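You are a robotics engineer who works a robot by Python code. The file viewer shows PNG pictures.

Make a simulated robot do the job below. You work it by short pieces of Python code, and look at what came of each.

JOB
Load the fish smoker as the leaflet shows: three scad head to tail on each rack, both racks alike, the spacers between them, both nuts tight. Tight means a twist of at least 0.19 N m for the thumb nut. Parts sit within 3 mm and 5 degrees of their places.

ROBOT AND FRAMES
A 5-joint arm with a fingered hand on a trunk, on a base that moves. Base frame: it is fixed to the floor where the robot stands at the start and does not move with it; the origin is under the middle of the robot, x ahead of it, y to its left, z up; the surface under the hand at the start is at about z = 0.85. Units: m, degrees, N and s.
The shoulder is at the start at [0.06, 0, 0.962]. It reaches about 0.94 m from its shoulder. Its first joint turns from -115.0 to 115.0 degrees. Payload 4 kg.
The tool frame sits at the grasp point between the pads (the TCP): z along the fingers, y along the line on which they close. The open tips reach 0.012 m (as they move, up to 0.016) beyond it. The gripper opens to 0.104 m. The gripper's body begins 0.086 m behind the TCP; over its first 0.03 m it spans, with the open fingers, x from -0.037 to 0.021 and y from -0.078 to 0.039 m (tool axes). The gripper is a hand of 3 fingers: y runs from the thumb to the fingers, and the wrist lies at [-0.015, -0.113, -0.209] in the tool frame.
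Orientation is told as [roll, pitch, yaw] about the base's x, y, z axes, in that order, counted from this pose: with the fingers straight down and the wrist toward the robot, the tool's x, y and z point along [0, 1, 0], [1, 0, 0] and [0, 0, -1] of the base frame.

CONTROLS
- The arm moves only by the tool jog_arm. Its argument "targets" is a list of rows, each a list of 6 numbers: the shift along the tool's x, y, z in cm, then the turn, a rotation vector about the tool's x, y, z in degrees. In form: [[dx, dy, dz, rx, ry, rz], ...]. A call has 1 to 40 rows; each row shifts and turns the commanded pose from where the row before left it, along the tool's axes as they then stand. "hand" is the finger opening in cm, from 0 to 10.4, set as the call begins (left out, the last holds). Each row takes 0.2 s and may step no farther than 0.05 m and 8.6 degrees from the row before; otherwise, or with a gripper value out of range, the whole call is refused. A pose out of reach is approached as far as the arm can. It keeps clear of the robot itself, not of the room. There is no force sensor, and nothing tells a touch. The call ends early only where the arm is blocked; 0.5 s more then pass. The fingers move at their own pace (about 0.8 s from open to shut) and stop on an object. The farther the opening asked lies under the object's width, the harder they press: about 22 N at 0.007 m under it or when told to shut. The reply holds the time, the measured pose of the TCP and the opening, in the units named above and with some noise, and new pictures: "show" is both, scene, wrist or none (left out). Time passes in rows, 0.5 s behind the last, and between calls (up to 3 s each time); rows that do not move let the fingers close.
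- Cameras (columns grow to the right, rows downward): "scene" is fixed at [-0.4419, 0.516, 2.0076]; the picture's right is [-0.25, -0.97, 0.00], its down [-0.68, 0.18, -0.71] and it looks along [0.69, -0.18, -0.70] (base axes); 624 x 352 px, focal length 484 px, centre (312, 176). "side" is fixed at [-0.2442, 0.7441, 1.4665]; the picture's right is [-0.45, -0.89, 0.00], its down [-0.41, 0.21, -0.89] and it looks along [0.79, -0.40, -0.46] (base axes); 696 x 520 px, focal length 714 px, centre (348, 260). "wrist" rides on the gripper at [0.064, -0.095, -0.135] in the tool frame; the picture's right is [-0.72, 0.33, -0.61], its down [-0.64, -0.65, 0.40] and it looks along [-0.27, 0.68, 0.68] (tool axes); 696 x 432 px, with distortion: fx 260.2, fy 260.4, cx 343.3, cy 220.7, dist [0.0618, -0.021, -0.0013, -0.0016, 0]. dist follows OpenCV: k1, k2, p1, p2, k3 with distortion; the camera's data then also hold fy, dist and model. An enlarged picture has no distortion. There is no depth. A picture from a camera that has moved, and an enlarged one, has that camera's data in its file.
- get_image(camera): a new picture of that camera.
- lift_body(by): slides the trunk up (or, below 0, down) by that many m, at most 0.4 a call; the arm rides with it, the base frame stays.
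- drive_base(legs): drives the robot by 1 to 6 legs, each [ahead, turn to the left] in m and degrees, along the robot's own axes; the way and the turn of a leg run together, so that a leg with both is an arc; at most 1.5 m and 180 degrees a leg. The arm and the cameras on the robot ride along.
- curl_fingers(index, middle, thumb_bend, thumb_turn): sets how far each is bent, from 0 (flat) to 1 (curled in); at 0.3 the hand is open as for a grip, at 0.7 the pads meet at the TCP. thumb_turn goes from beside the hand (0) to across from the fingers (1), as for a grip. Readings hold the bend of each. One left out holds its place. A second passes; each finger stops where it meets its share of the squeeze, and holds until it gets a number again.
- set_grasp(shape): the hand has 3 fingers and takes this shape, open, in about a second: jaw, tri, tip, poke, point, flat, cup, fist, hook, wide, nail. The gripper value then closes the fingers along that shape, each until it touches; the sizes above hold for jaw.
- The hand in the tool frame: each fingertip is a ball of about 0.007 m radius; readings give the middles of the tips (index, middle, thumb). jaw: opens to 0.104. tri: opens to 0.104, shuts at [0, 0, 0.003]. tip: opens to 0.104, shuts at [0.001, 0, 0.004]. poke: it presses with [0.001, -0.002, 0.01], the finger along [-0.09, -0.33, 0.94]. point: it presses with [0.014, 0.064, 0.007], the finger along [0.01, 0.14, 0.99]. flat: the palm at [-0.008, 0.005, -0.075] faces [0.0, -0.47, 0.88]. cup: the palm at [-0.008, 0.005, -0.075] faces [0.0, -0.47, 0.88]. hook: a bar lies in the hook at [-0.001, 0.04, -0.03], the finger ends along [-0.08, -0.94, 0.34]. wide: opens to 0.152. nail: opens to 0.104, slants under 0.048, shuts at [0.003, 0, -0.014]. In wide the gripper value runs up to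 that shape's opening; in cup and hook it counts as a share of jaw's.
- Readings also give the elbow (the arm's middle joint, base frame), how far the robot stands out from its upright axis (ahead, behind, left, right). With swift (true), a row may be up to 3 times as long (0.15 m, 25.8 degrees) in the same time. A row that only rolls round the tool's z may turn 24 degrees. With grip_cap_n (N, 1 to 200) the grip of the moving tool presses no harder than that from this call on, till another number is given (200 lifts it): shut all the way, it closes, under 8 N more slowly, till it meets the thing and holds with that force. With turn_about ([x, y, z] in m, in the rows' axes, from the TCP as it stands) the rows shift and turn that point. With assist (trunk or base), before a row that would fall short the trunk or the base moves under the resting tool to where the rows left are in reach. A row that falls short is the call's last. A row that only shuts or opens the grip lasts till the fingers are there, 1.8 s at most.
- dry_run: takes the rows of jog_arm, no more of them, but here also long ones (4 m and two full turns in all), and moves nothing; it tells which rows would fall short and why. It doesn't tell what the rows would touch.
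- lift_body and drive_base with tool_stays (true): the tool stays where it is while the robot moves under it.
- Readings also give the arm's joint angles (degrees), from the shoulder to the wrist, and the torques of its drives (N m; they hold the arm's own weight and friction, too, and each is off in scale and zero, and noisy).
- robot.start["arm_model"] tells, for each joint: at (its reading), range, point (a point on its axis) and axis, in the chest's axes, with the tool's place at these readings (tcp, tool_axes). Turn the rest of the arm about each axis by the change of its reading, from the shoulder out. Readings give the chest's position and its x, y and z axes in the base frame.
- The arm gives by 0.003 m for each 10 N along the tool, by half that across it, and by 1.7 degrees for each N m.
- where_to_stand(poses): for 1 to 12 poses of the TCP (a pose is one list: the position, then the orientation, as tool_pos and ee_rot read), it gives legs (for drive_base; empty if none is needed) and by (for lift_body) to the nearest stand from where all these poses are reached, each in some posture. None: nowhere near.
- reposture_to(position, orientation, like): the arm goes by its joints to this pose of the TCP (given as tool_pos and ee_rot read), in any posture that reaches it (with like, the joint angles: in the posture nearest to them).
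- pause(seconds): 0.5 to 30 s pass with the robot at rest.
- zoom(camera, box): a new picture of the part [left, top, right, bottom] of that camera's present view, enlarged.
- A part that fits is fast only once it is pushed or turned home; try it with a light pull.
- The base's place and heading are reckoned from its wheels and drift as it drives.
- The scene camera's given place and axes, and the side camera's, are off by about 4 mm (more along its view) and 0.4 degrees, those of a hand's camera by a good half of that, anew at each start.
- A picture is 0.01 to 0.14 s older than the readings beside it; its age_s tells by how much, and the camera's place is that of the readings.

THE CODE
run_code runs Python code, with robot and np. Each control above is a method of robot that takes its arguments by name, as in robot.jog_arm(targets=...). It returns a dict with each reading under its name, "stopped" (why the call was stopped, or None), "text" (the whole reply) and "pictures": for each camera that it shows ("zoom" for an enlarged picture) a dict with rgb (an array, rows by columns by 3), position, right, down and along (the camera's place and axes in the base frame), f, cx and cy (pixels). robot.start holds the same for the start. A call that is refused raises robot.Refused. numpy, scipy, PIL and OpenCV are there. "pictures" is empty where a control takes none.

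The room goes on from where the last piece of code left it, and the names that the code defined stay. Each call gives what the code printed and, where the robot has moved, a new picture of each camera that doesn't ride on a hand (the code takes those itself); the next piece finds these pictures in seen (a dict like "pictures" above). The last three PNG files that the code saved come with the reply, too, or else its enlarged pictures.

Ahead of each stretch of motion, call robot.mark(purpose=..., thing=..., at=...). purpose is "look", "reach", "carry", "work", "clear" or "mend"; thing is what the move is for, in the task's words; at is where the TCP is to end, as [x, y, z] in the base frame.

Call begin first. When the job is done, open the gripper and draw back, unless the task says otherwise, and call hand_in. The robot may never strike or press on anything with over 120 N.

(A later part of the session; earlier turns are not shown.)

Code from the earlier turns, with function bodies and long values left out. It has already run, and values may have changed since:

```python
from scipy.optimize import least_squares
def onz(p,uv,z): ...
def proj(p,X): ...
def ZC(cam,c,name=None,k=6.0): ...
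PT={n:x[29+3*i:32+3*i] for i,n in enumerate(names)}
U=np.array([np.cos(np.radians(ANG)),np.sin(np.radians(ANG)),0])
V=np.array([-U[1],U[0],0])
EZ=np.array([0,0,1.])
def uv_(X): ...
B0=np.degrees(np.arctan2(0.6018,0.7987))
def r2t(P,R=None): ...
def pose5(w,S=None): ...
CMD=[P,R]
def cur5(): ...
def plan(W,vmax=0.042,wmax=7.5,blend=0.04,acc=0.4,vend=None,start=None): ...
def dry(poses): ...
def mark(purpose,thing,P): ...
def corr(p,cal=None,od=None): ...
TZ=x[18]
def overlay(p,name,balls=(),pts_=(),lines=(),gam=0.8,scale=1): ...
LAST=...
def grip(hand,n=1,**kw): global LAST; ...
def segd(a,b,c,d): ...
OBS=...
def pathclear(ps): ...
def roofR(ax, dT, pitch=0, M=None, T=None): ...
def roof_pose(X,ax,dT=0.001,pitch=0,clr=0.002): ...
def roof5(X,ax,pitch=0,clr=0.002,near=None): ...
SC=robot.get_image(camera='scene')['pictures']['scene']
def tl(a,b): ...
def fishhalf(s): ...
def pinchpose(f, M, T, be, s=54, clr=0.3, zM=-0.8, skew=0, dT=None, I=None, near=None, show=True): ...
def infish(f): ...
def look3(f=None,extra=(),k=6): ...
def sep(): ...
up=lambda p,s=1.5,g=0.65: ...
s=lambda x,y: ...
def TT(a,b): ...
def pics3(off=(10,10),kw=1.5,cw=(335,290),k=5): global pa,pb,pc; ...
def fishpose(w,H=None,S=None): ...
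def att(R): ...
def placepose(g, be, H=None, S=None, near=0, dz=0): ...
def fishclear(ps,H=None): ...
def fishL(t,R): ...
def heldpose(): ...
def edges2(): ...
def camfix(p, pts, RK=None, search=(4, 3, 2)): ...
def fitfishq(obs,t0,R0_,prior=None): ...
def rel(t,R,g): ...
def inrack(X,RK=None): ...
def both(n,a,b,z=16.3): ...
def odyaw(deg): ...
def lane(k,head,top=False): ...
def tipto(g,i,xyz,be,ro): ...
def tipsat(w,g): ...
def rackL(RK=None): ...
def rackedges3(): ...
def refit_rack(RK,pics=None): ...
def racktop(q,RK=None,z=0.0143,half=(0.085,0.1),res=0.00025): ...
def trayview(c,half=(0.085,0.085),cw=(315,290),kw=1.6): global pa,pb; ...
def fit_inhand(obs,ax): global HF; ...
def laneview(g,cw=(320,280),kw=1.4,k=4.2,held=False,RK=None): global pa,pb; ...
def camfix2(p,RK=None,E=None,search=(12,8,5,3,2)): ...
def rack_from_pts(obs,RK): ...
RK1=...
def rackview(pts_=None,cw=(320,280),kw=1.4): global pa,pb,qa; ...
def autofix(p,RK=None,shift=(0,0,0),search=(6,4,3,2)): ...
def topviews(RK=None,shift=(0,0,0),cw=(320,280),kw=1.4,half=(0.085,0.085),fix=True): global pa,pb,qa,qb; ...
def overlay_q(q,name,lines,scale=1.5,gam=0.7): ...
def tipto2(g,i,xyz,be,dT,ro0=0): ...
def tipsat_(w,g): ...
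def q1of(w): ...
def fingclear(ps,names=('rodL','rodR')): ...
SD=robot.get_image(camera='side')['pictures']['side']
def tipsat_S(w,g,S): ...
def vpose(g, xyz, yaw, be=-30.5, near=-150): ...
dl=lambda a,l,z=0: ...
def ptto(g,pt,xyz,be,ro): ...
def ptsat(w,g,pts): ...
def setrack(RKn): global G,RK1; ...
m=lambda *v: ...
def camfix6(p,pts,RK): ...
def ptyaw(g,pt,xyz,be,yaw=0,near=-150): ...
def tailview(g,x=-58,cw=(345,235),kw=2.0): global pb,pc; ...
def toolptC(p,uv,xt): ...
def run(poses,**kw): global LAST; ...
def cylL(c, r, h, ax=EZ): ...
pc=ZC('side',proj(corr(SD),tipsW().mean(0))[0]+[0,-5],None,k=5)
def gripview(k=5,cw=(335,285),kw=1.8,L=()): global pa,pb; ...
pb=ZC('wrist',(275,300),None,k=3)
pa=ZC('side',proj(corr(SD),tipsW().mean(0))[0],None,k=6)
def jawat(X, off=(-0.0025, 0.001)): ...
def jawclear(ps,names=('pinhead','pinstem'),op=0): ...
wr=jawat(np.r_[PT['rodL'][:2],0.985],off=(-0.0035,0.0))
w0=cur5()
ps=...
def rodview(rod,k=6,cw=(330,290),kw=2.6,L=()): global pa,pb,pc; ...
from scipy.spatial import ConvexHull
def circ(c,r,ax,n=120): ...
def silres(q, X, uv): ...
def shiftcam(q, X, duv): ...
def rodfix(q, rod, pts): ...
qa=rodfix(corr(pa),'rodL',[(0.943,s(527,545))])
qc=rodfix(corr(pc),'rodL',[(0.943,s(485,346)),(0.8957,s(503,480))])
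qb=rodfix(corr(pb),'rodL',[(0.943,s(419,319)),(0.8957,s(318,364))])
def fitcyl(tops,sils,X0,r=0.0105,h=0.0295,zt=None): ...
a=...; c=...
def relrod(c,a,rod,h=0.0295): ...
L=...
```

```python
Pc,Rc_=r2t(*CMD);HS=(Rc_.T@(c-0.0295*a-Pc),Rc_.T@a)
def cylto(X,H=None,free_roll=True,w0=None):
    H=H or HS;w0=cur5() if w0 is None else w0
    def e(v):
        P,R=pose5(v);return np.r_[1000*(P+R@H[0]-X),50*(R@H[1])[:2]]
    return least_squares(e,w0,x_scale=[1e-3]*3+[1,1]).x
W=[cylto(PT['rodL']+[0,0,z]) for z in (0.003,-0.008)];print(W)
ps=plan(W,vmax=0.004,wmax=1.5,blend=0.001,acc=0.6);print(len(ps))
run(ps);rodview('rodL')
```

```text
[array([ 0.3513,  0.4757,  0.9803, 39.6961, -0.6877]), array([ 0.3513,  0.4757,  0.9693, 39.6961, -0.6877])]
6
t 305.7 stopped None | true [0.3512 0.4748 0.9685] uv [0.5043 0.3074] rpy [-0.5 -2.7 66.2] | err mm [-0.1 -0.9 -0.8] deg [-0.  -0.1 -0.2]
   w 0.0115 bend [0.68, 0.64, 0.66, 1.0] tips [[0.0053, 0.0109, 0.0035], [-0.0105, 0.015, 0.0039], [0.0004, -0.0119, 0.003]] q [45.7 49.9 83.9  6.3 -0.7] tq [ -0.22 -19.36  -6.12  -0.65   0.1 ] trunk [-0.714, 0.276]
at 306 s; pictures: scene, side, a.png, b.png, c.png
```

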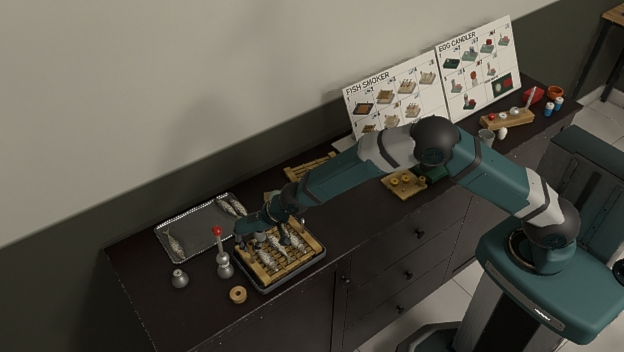

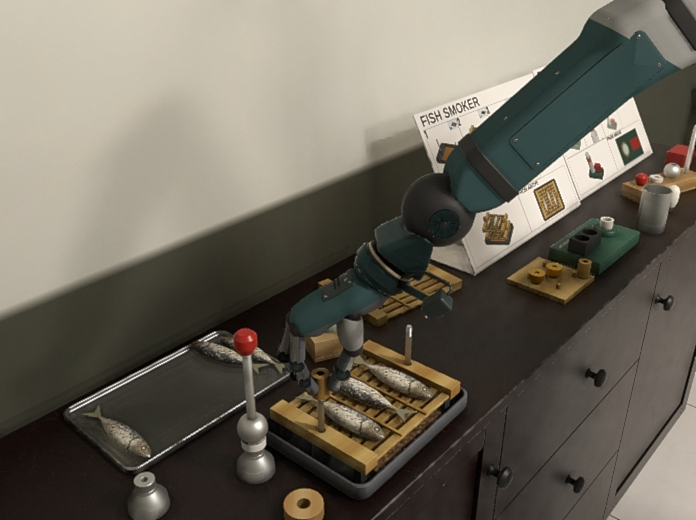

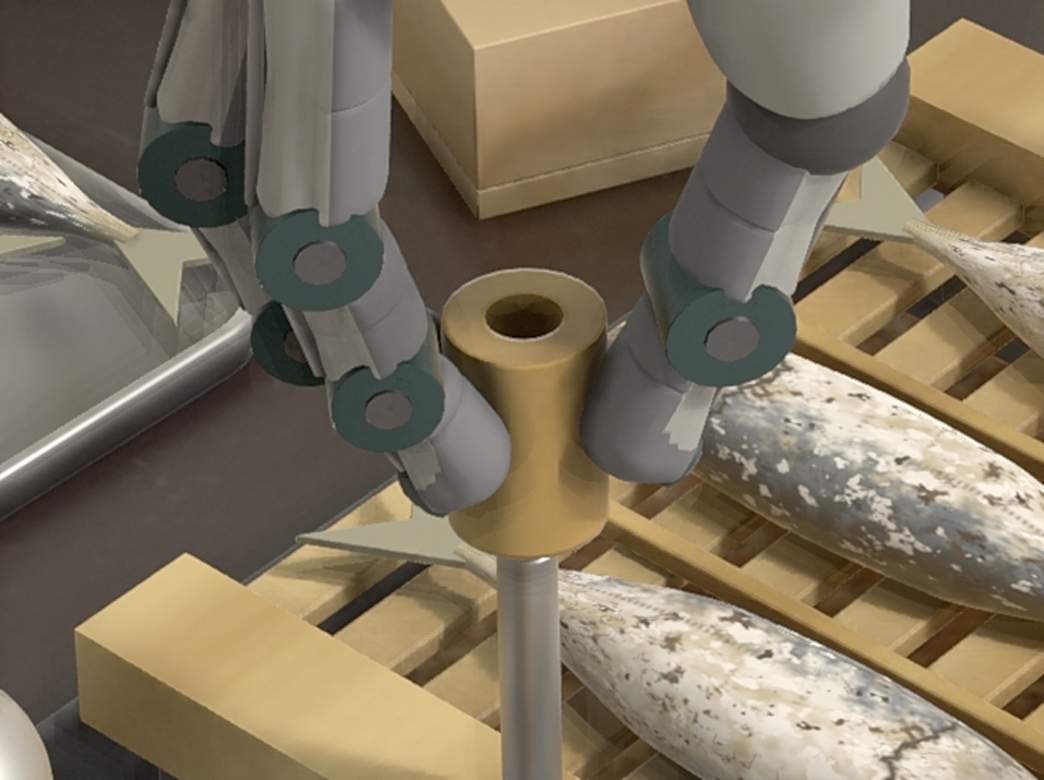

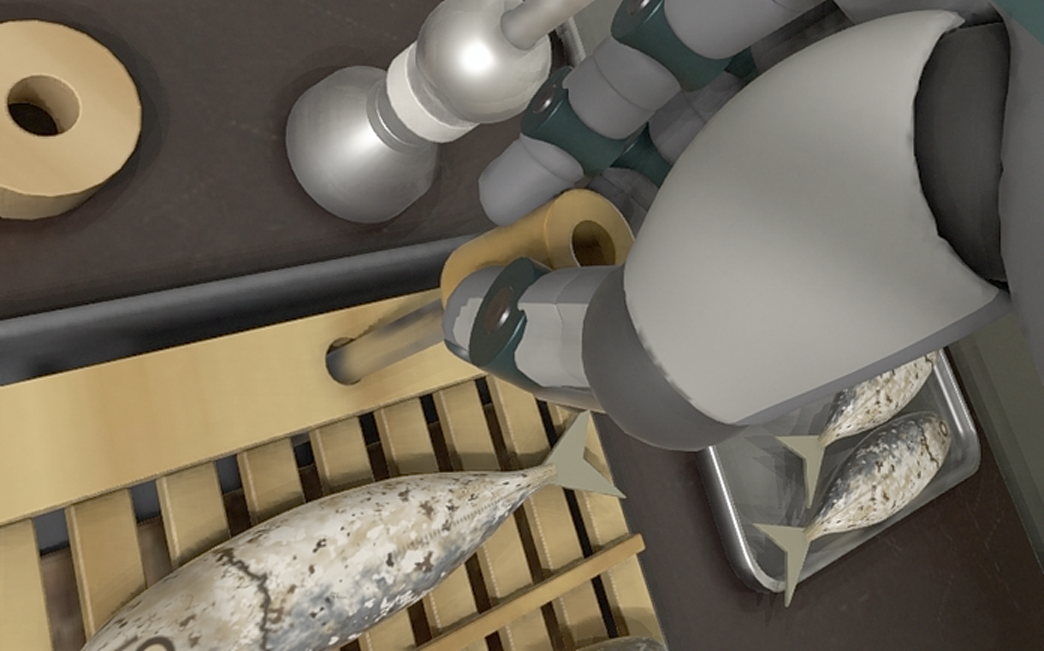

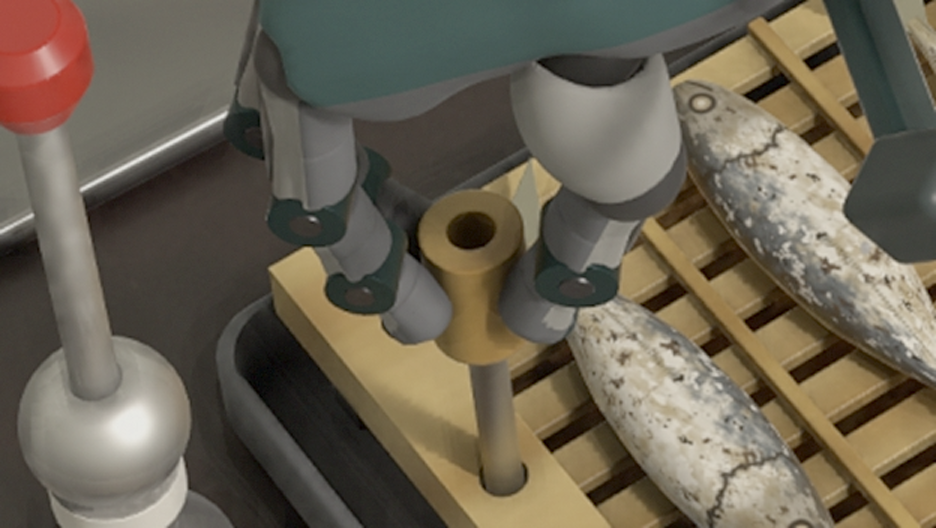

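```python
zr=RK1[0][2]+0.0155
w1=cylto(np.r_[PT['rodL'][:2],zr+0.0007]);w1[:2]+=0.0003*pose5(w1)[1][:2,1]
ps=plan([w1],vmax=0.012,acc=0.4,vend=0.15);print(len(ps));jawclear(ps,op=0.008)
run(ps)
mark('clear','spacer 1',w1)
grip(2.9,grip_cap_n=200)
pa=ZC('side',proj(corr(SD),np.r_[PT['rodL'][:2],0.915])[0],None,k=5);overlay(pa,'a.png',lines=rackL()+cylL(np.r_[PT['rodL'][:2],zr+0.0295],0.0105,0.0295),scale=1.5,gam=0.65)
```

```text
9
knuckles 0.0153
t 308.0 stopped None | true [0.3506 0.4775 0.9193] uv [0.5048 0.3101] rpy [-0.4 -2.7 66.2] | err mm [-0.8  1.5  0.7] deg [ 0.   0.  -0.2]
   w 0.0106 bend [0.69, 0.64, 0.66, 1.0] tips [[0.0059, 0.0097, 0.0033], [-0.0105, 0.015, 0.0039], [-0.0001, -0.0125, 0.0033]] q [45.6 55.6 82.4  2.1 -0.7] tq [  0.36 -20.54  -5.85  -0.61   0.1 ] trunk [-0.714, 0.276]
t 308.9 stopped None | true [0.3506 0.4775 0.9195] uv [0.5048 0.3101] rpy [-0.4 -2.8 66.3] | err mm [-0.8  1.5  0.9] deg [ 0.1 -0.  -0.1]
   w 0.0288 bend [0.6, 0.58, 0.59, 1.0] tips [[0.0058, 0.0204, 0.0046], [-0.011, 0.0222, 0.0036], [-0.0004, -0.0214, 0.0031]] q [45.6 55.6 82.5  2.1 -0.7] tq [  0.3  -19.78  -5.69  -0.62   0.09] trunk [-0.714, 0.276]
at 309 s; pictures: scene, side, a.png
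```

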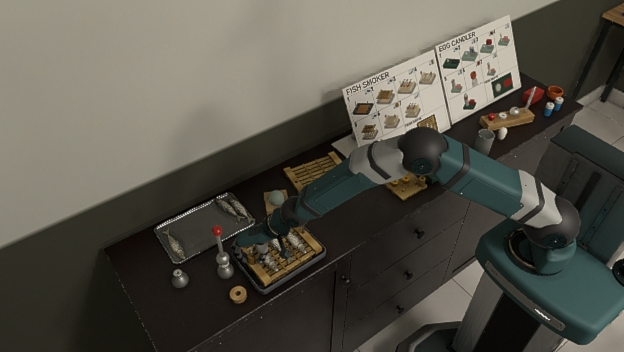

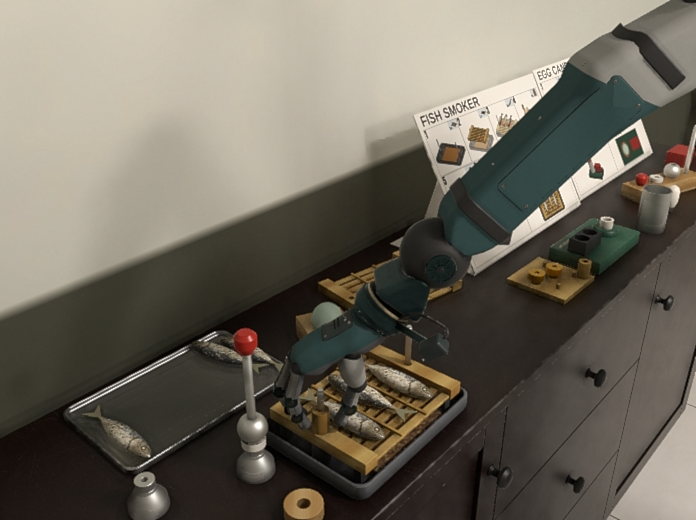

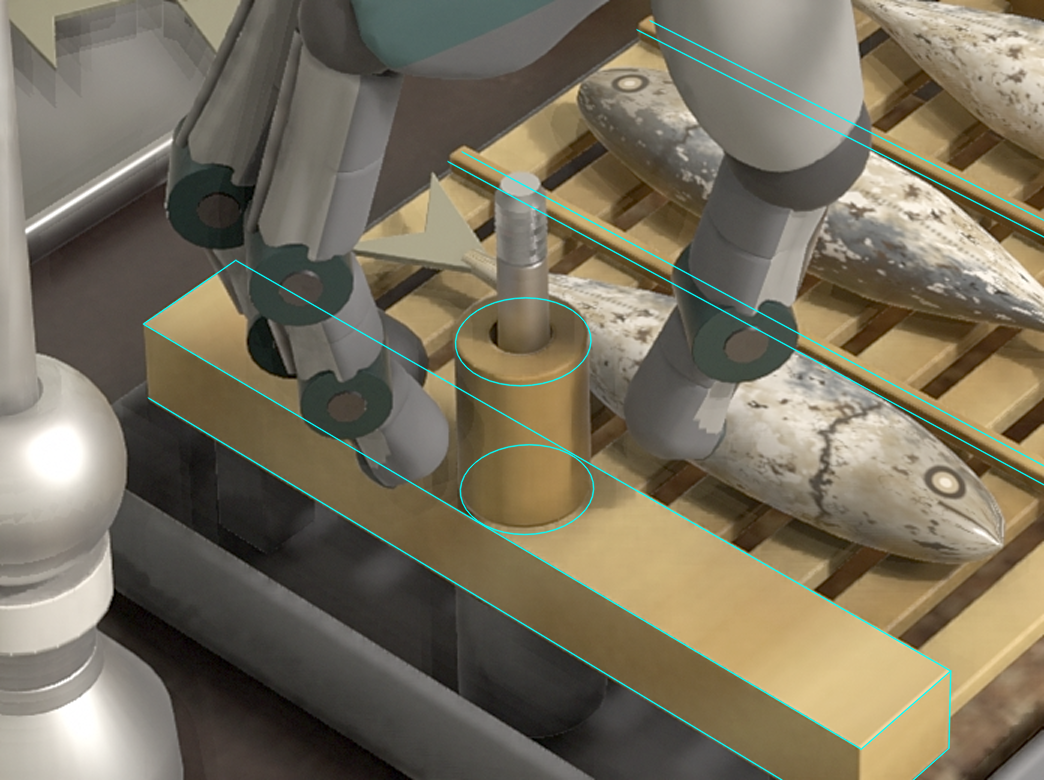

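```python
print(HS)
wg=jawat(np.r_[PT['sp2'][:2],0.8815]+0.0013*U+0.001*V);wh=wg+[0,0,0.024,0,0];w0=cur5()
ps=plan([np.r_[w0[:2],0.99,w0[3:]],np.r_[w0[:2]*0.55+wg[:2]*0.45,0.99,B0,0],wg+[0,0,0.06,0,0],wh],vmax=0.045,blend=0.018,acc=0.3,vend=0.2)
print([(round(float(np.linalg.norm(P[:2]-w0[:2])),3),round(float(P[2]),3)) for P,R in ps[:8]])
if dry(ps):
    pathclear(ps);mark('reach','spacer 2',wg);run(ps,hand=3.0)
    L=cylL(PT['sp2'],0.0105,0.0295)+cylL(PT['nut2'],0.0137,0)[:1]+cylL(PT['nut1'],0.0137,0)[:1];gripview(k=6,kw=2.2,cw=(325,290),L=L)
```

```text
(array([-0.0051,  0.0001,  0.0222]), array([-0.0077,  0.0471, -0.9989]))
[(0.0, 0.927), (0.0, 0.95), (0.003, 0.984), (0.046, 0.99), (0.091, 0.99), (0.135, 0.99), (0.18, 0.99), (0.225, 0.99)]
20 rows: every row is in reach
clearance (0.024, 'palm', 'pinhead', 'D', 0.568, 'q6', 9) max D 0.568 q6 -17 13
t 313.4 stopped None | true [ 0.5485 -0.1159  0.905 ] uv [ 0.4643 -0.3141] rpy [0.1 0.2 3.1] | err mm [ 0.3 -0.2 -0.5] deg [ 0.1  0.2 -0.1]
   w 0.0297 bend [0.58, 0.58, 0.59, 1.0] tips [[0.0066, 0.0219, 0.0041], [-0.0109, 0.0227, 0.0039], [0.0002, -0.0233, 0.0027]] q [108.   36.9 129.3 -23.1   0.3] tq [  0.26 -13.28  -2.69  -0.58   0.03] trunk [-0.714, 0.276]
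at 313 s; pictures: scene, side, a.png, b.png
```

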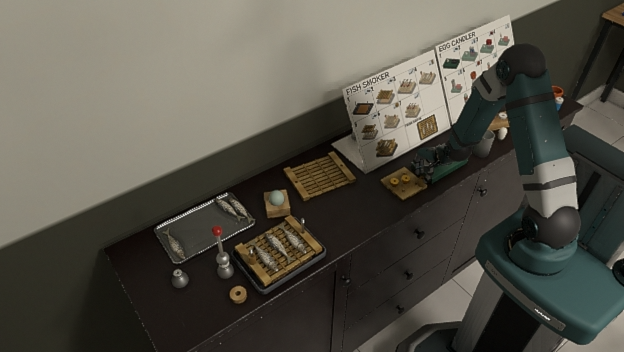

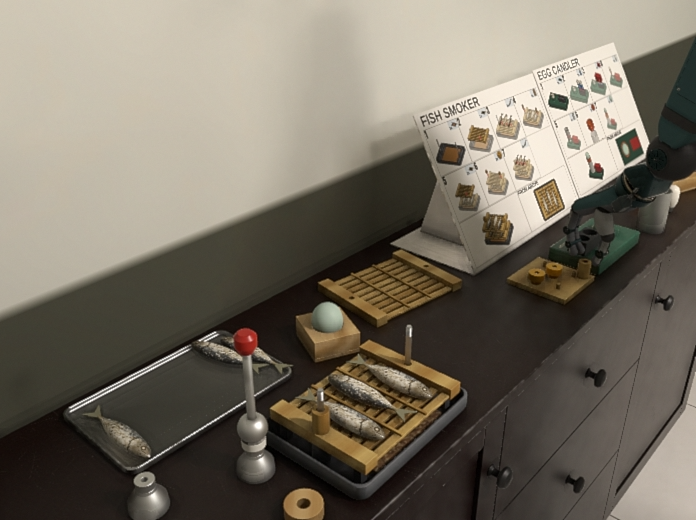

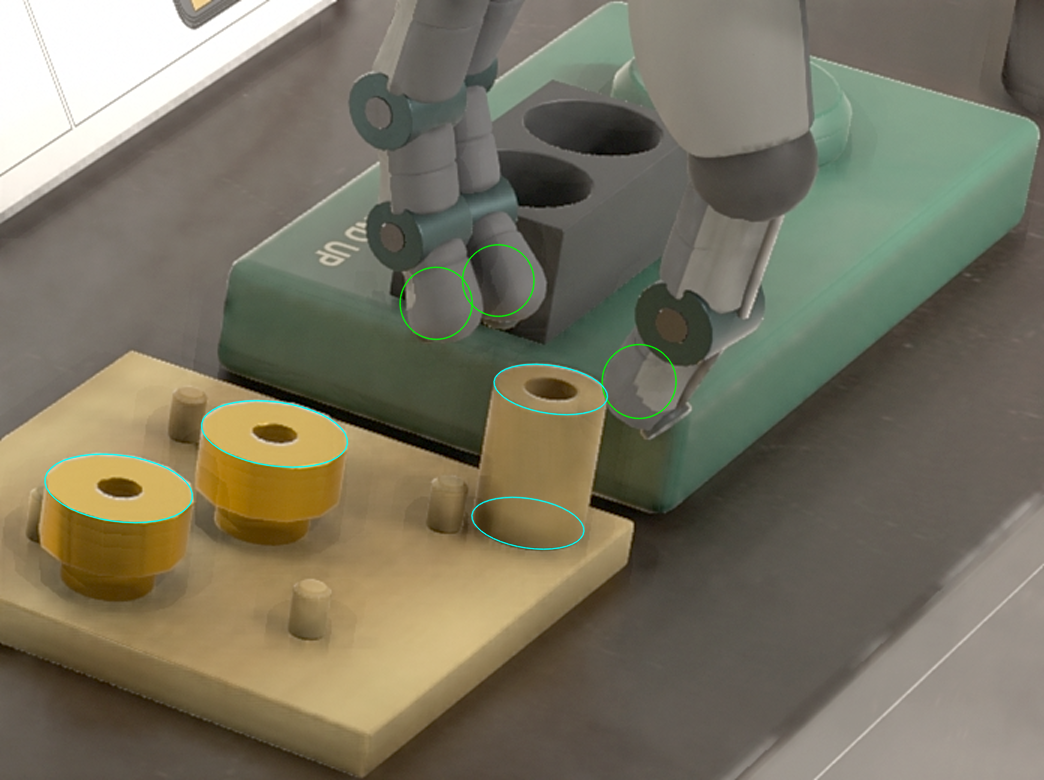

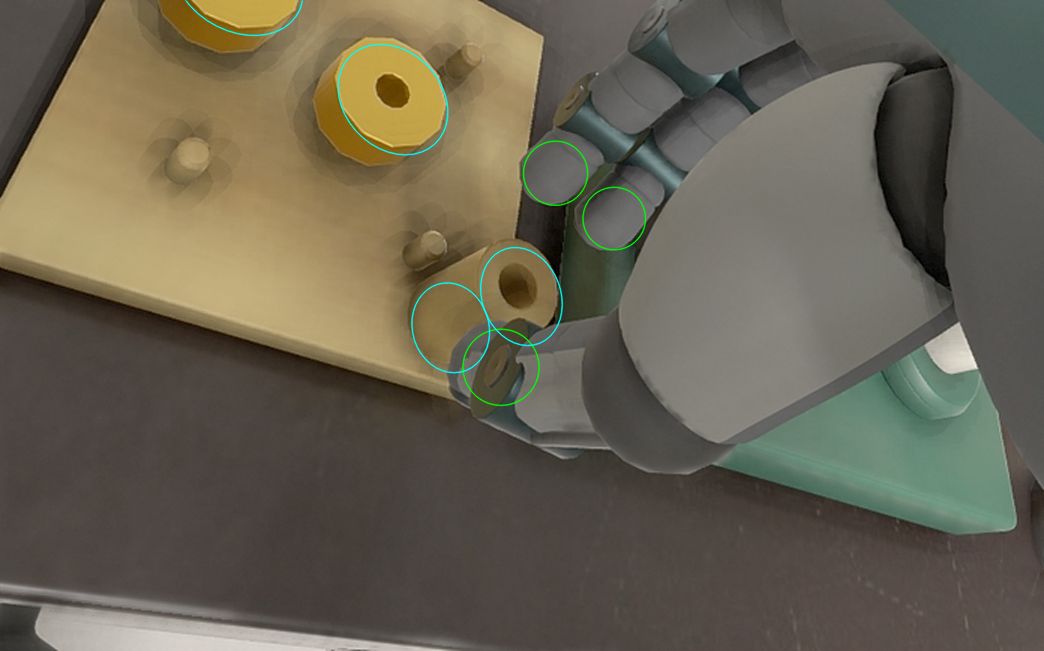

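```python
qa=corr(pa);b1,b2=onz(qa,s(665,512),TZ),onz(qa,s(222,367),TZ);print(uv_(b1),uv_(b2))
wg=jawat(np.r_[PT['sp2'][:2],0.8815]+0.0022*U+0.0013*V);P,R=pose5(wg);print([uv_(P+R@k).round(4) for k in np.array(LAST['fingertips'])])
vM=uv_(P+R@np.array(LAST['fingertips'][1]))[1];gap=vM-0.008-max(uv_(b1)[1],uv_(b2)[1]);print('gap',gap)
if gap>0.002:
    run(plan([wg],vmax=0.01,acc=0.5,vend=0.3));gripview(k=6,kw=2.6,cw=(335,280),L=L[:2])
```

```text
[ 0.4505 -0.3566  0.8503] [ 0.5465 -0.3567  0.8503]
[array([ 0.4879, -0.3143,  0.8774]), array([ 0.483 , -0.3312,  0.8776]), array([ 0.4431, -0.3058,  0.8788])]
gap 0.017416015883212232
t 314.7 stopped None | true [ 0.5504 -0.1157  0.881 ] uv [ 0.4662 -0.3146] rpy [0.1 0.2 3.2] | err mm [ 1.4 -0.6 -0.5] deg [ 0.1  0.2 -0.1]
   w 0.0297 bend [0.58, 0.58, 0.59, 1.0] tips [[0.0066, 0.0219, 0.0041], [-0.0109, 0.0227, 0.0039], [0.0002, -0.0233, 0.0027]] q [107.9  41.3 127.6 -25.9   0.4] tq [  0.36 -14.28  -2.46  -0.6    0.05] trunk [-0.714, 0.276]
at 315 s; pictures: scene, side, a.png, b.png
```

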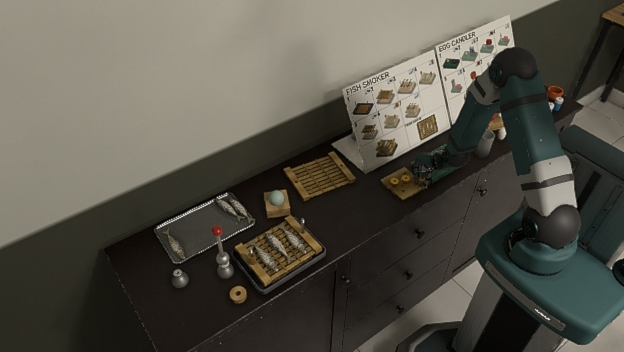

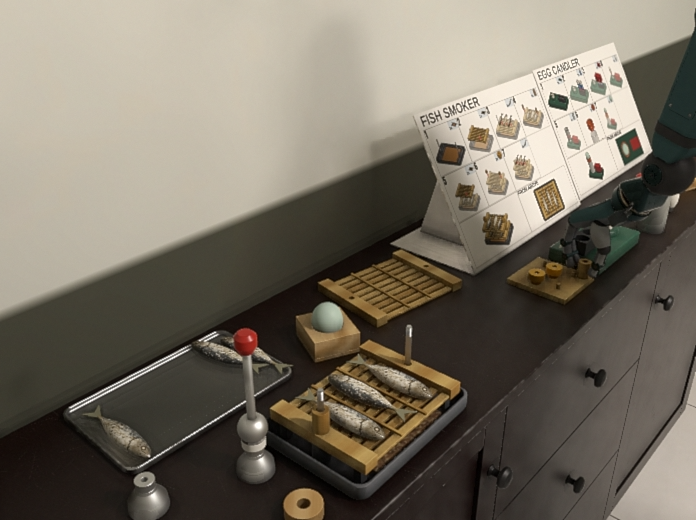

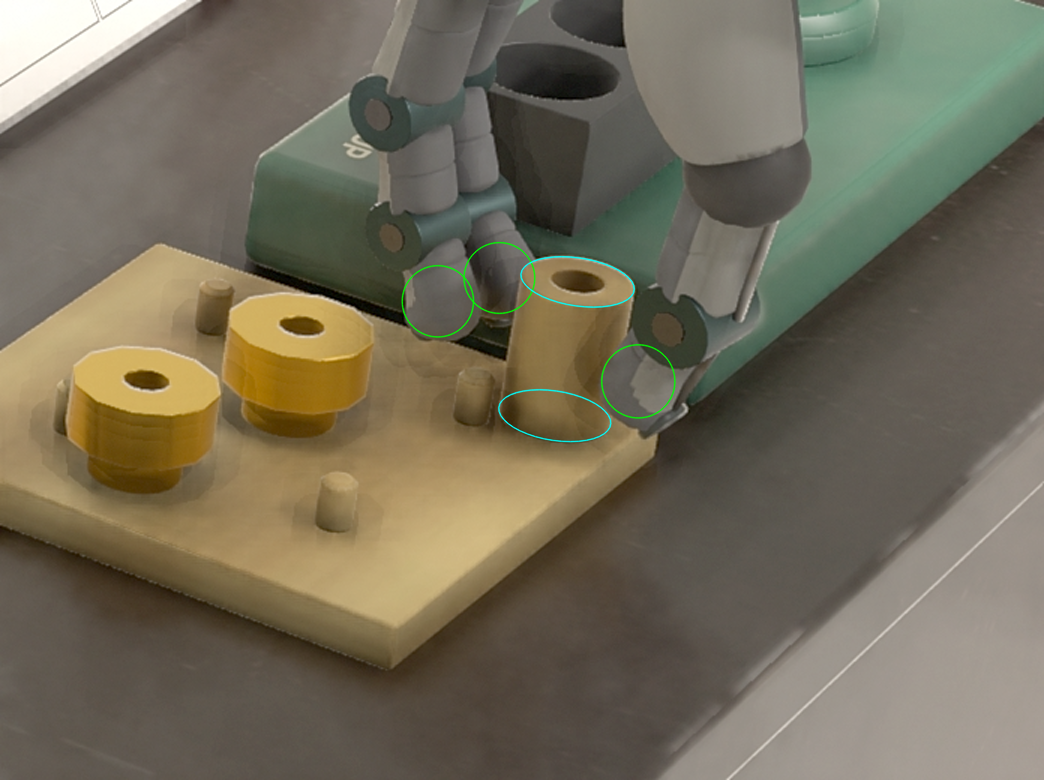

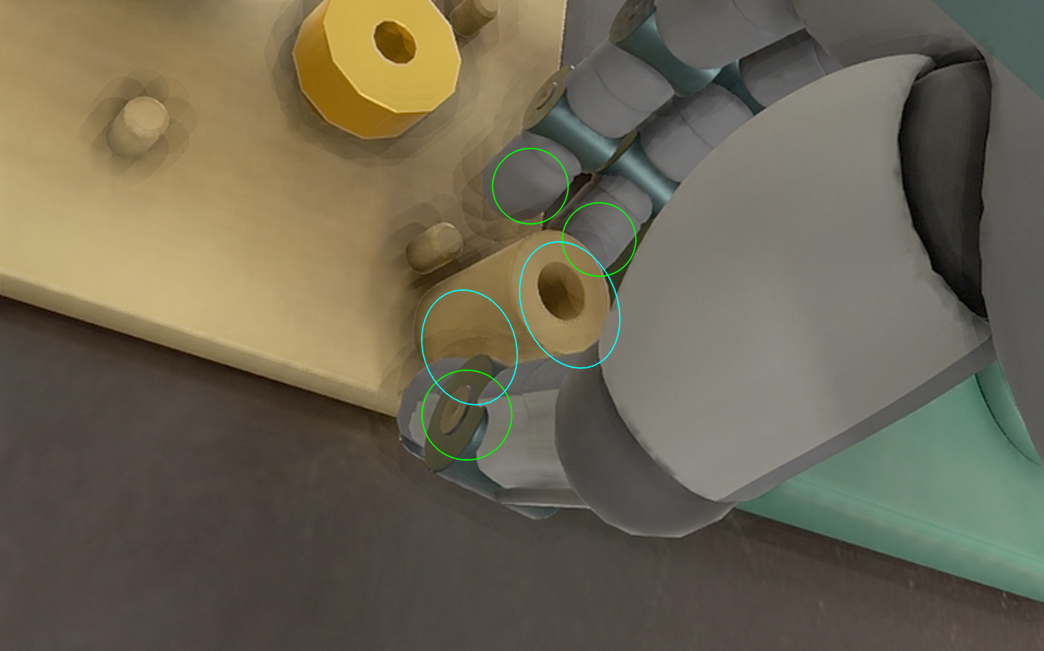

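```python
grip(0,grip_cap_n=10)
w0=cur5();Hn=(HS[0],np.array([0,0.02,-1])/np.hypot(0.02,1));wr=cylto(PT['rodR']+[0,0,0.0075],H=Hn);print(wr)
ps=plan([w0+[0,0,0.055,0,0],np.r_[w0[:2]*0.65+wr[:2]*0.35,0.992,wr[3:]],np.r_[w0[:2]*0.1+wr[:2]*0.9,0.994,wr[3:]],wr],vmax=0.045,blend=0.03,acc=0.22,vend=0.15)
print([(round(float(np.linalg.norm(P[:2]-w0[:2])),3),round(float(P[2]),3)) for P,R in ps[:6]])
if LAST['width']>0.008 and dry(ps):
    mark('carry','spacer 2',np.r_[wr[:2],0.918]);run(ps);rodview('rodR')
```

```text
t 316.1 stopped None | true [ 0.5504 -0.1158  0.8815] uv [ 0.4661 -0.3147] rpy [0.1 0.1 3.2] | err mm [ 1.4 -0.7  0. ] deg [ 0.1  0.1 -0.1]
   w 0.013 bend [0.68, 0.64, 0.64, 1.0] tips [[0.0055, 0.0101, 0.0039], [-0.0105, 0.0138, 0.0034], [0.0004, -0.0142, 0.0031]] q [107.9  41.3 127.6 -25.9   0.4] tq [ -0.15 -14.23  -2.49  -0.55   0.05] trunk [-0.714, 0.276]
[ 0.419   0.3166  0.9843 38.1429 -0.    ]
[(0.0, 0.888), (0.0, 0.903), (0.004, 0.928), (0.031, 0.948), (0.072, 0.962), (0.113, 0.976)]
17 rows: every row is in reach
t 320.0 stopped None | true [0.4206 0.3166 0.9835] uv [0.5089 0.1346] rpy [-0.1 -1.3 53.3] | err mm [ 1.7 -0.  -0.8] deg [ 0.1 -0.2  0.1]
   w 0.0123 bend [0.69, 0.64, 0.65, 1.0] tips [[0.0068, 0.0087, 0.0046], [-0.0105, 0.0138, 0.0034], [-0.0002, -0.0141, 0.002]] q [ 58.3  35.4 108.9  -2.6  -0.2] tq [  0.09 -16.04  -4.84  -0.59   0.13] trunk [-0.714, 0.276]
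at 320 s; pictures: scene, side, a.png, b.png, c.png
```

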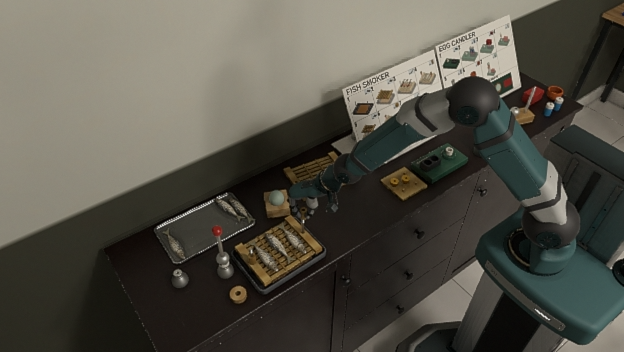

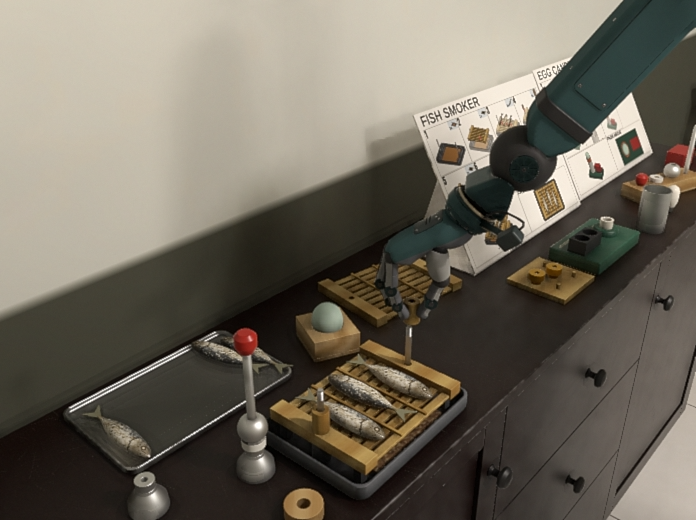

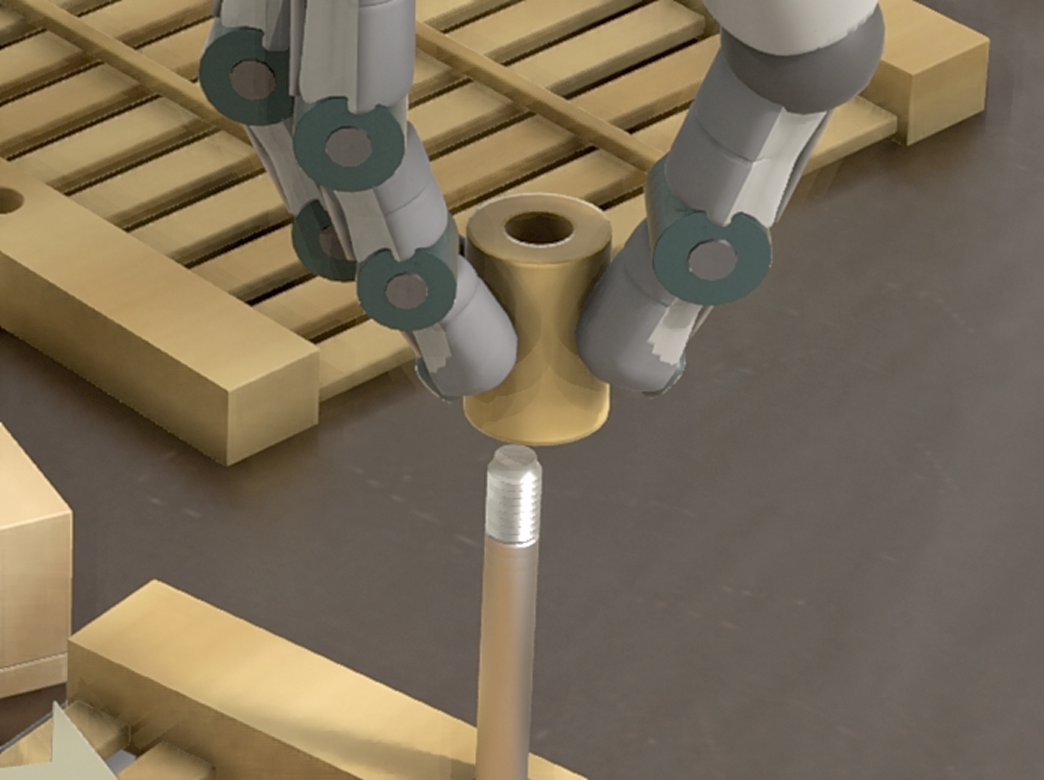

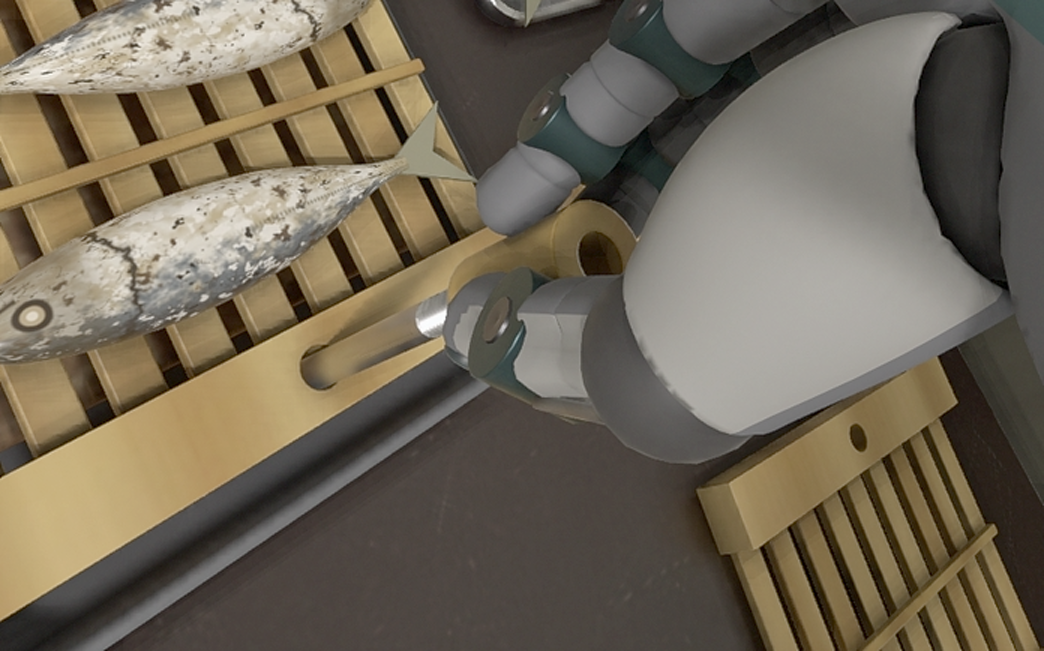

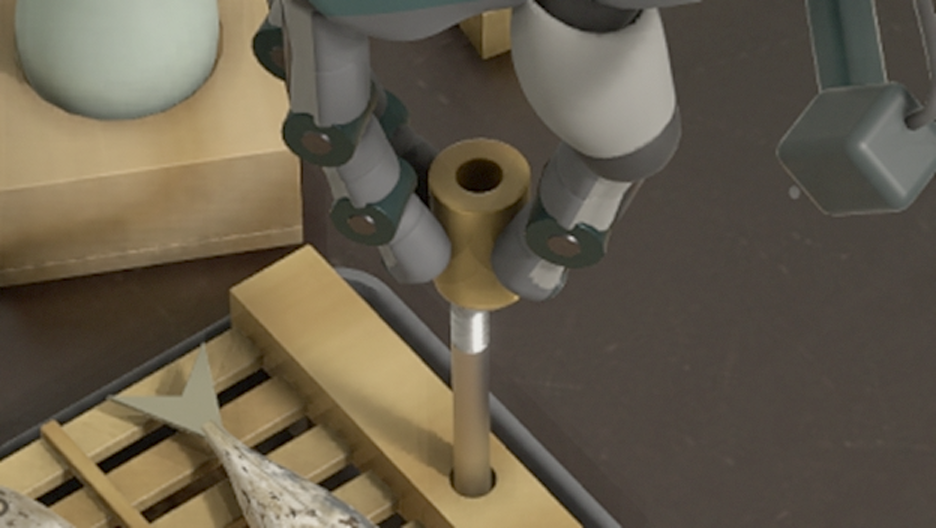

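```python
print(uv_(onz(corr(pa),s(515,457),PT['rodR'][2])-PT['rodR'])*1000)
qa=rodfix(corr(pa),'rodR',[(PT['rodR'][2],s(515,457)),(0.943,s(512,535))]);qc=rodfix(corr(pc),'rodR',[(0.943,s(470,343)),(0.8957,s(473,482))]);qb=rodfix(corr(pb),'rodR',[(0.943,s(425,320)),(0.8957,s(321,371))])
c,a=fitcyl([(qa,s(539,228)),(qb,s(600,257)),(qc,s(479,175))],[(qa,[s(466,228),s(612,228),s(464,410),s(610,408),s(538,446),s(490,437),s(588,435),s(539,193)]),(qb,[s(447,295),s(458,266),s(510,238),s(565,207),s(592,200),s(636,245)]),(qc,[s(429,178),s(531,177),s(480,138),s(478,311),s(445,300),s(515,300)])],PT['rodR']+[0,0,0.037])
relrod(c,a,'rodR')
L=[list(circ(c,0.0105,a,40)),list(circ(c,0.0048,a,40)),list(circ(c-0.0295*a,0.0105,a,40)),[PT['rodR'],PT['rodR']-[0,0,0.06]]]
overlay_q(qa,'a.png',L);overlay_q(qb,'b.png',L)
```

```text
[ 1.3525 -0.2575  0.    ]
  across [-0.96 -0.89] along [ 0.54 -1.09]
  across [-0.35 -0.22] along [-0.69 -0.3 ]
  across [-0.34  0.12] along [-2.99 -1.54]
res mm [-0.1   0.34  1.15  0.14  0.29  0.84 -0.08  0.17  0.1   0.04  0.39  0.4   0.2   0.8   0.9   0.3  -0.49  0.04 -0.27 -1.15  0.17 -0.07  1.24 -0.28  0.12 -0.75]
top [-2.97 -0.93 37.34] bottom [-1.98 -2.56  7.87] tilt x,y deg [-1.9  3.2]
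at 320 s; pictures: a.png, b.png
```

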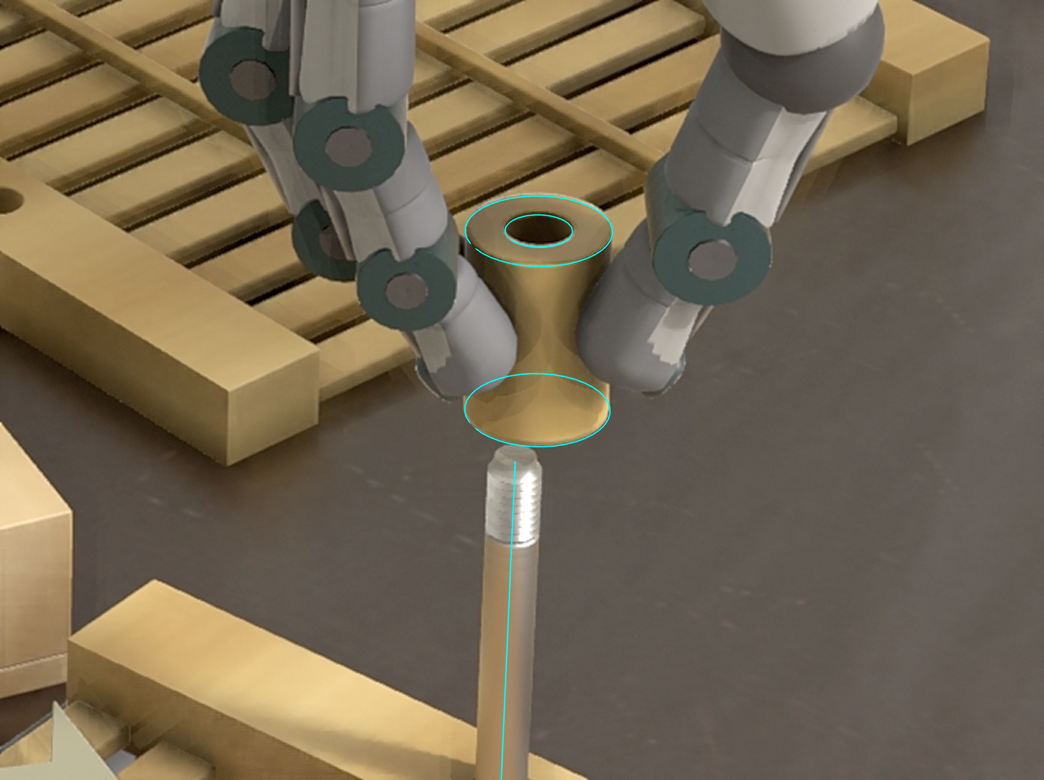

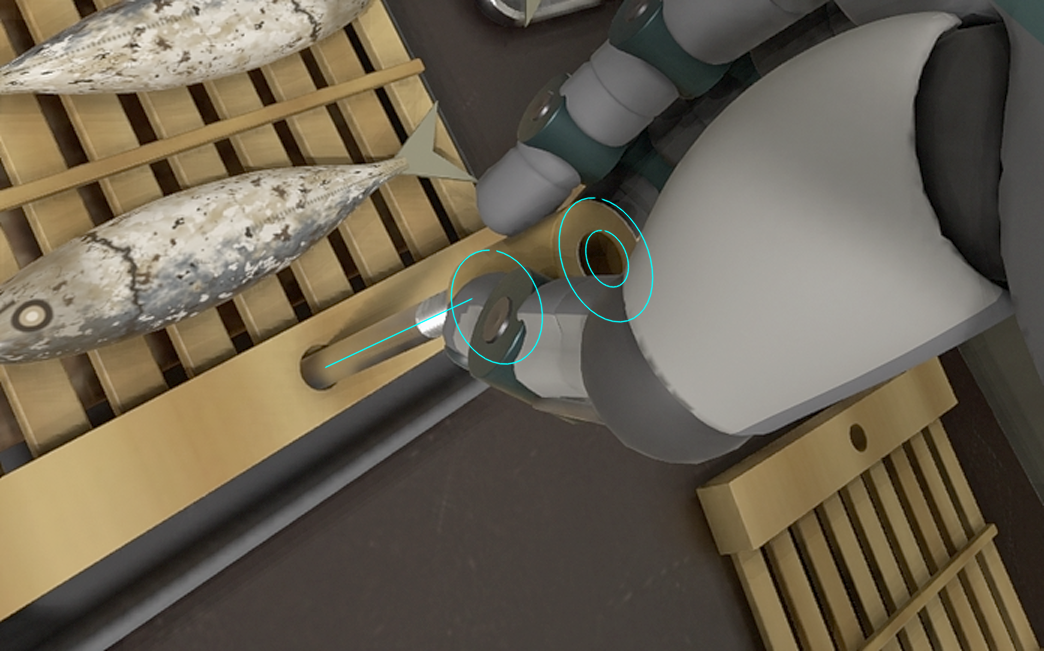

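```python
Pc,Rc_=r2t(*CMD);HS=(Rc_.T@(c-0.0295*a-Pc),Rc_.T@a)
W=[cylto(PT['rodR']+[0,0,z]) for z in (0.003,-0.008)];print(W)
ps=plan(W,vmax=0.004,wmax=2,blend=0.001,acc=0.6);print(len(ps))
run(ps);rodview('rodR')
```

```text
[array([ 0.4177,  0.3195,  0.9792, 40.1947, -2.9855]), array([ 0.4177,  0.3195,  0.9682, 40.1947, -2.9855])]
6
t 321.3 stopped None | true [0.4163 0.3202 0.9692] uv [0.5063 0.1396] rpy [-1.8 -3.2 56. ] | err mm [-1.4  0.7  1. ] deg [ 0.1  0.1 -0.1]
   w 0.0123 bend [0.69, 0.64, 0.65, 1.0] tips [[0.0068, 0.0087, 0.0046], [-0.0105, 0.0138, 0.0034], [-0.0002, -0.0141, 0.002]] q [ 57.8  37.3 109.7  -7.3  -3. ] tq [  0.22 -15.77  -4.58  -0.67   0.13] trunk [-0.714, 0.276]
at 321 s; pictures: scene, side, a.png, b.png, c.png
```

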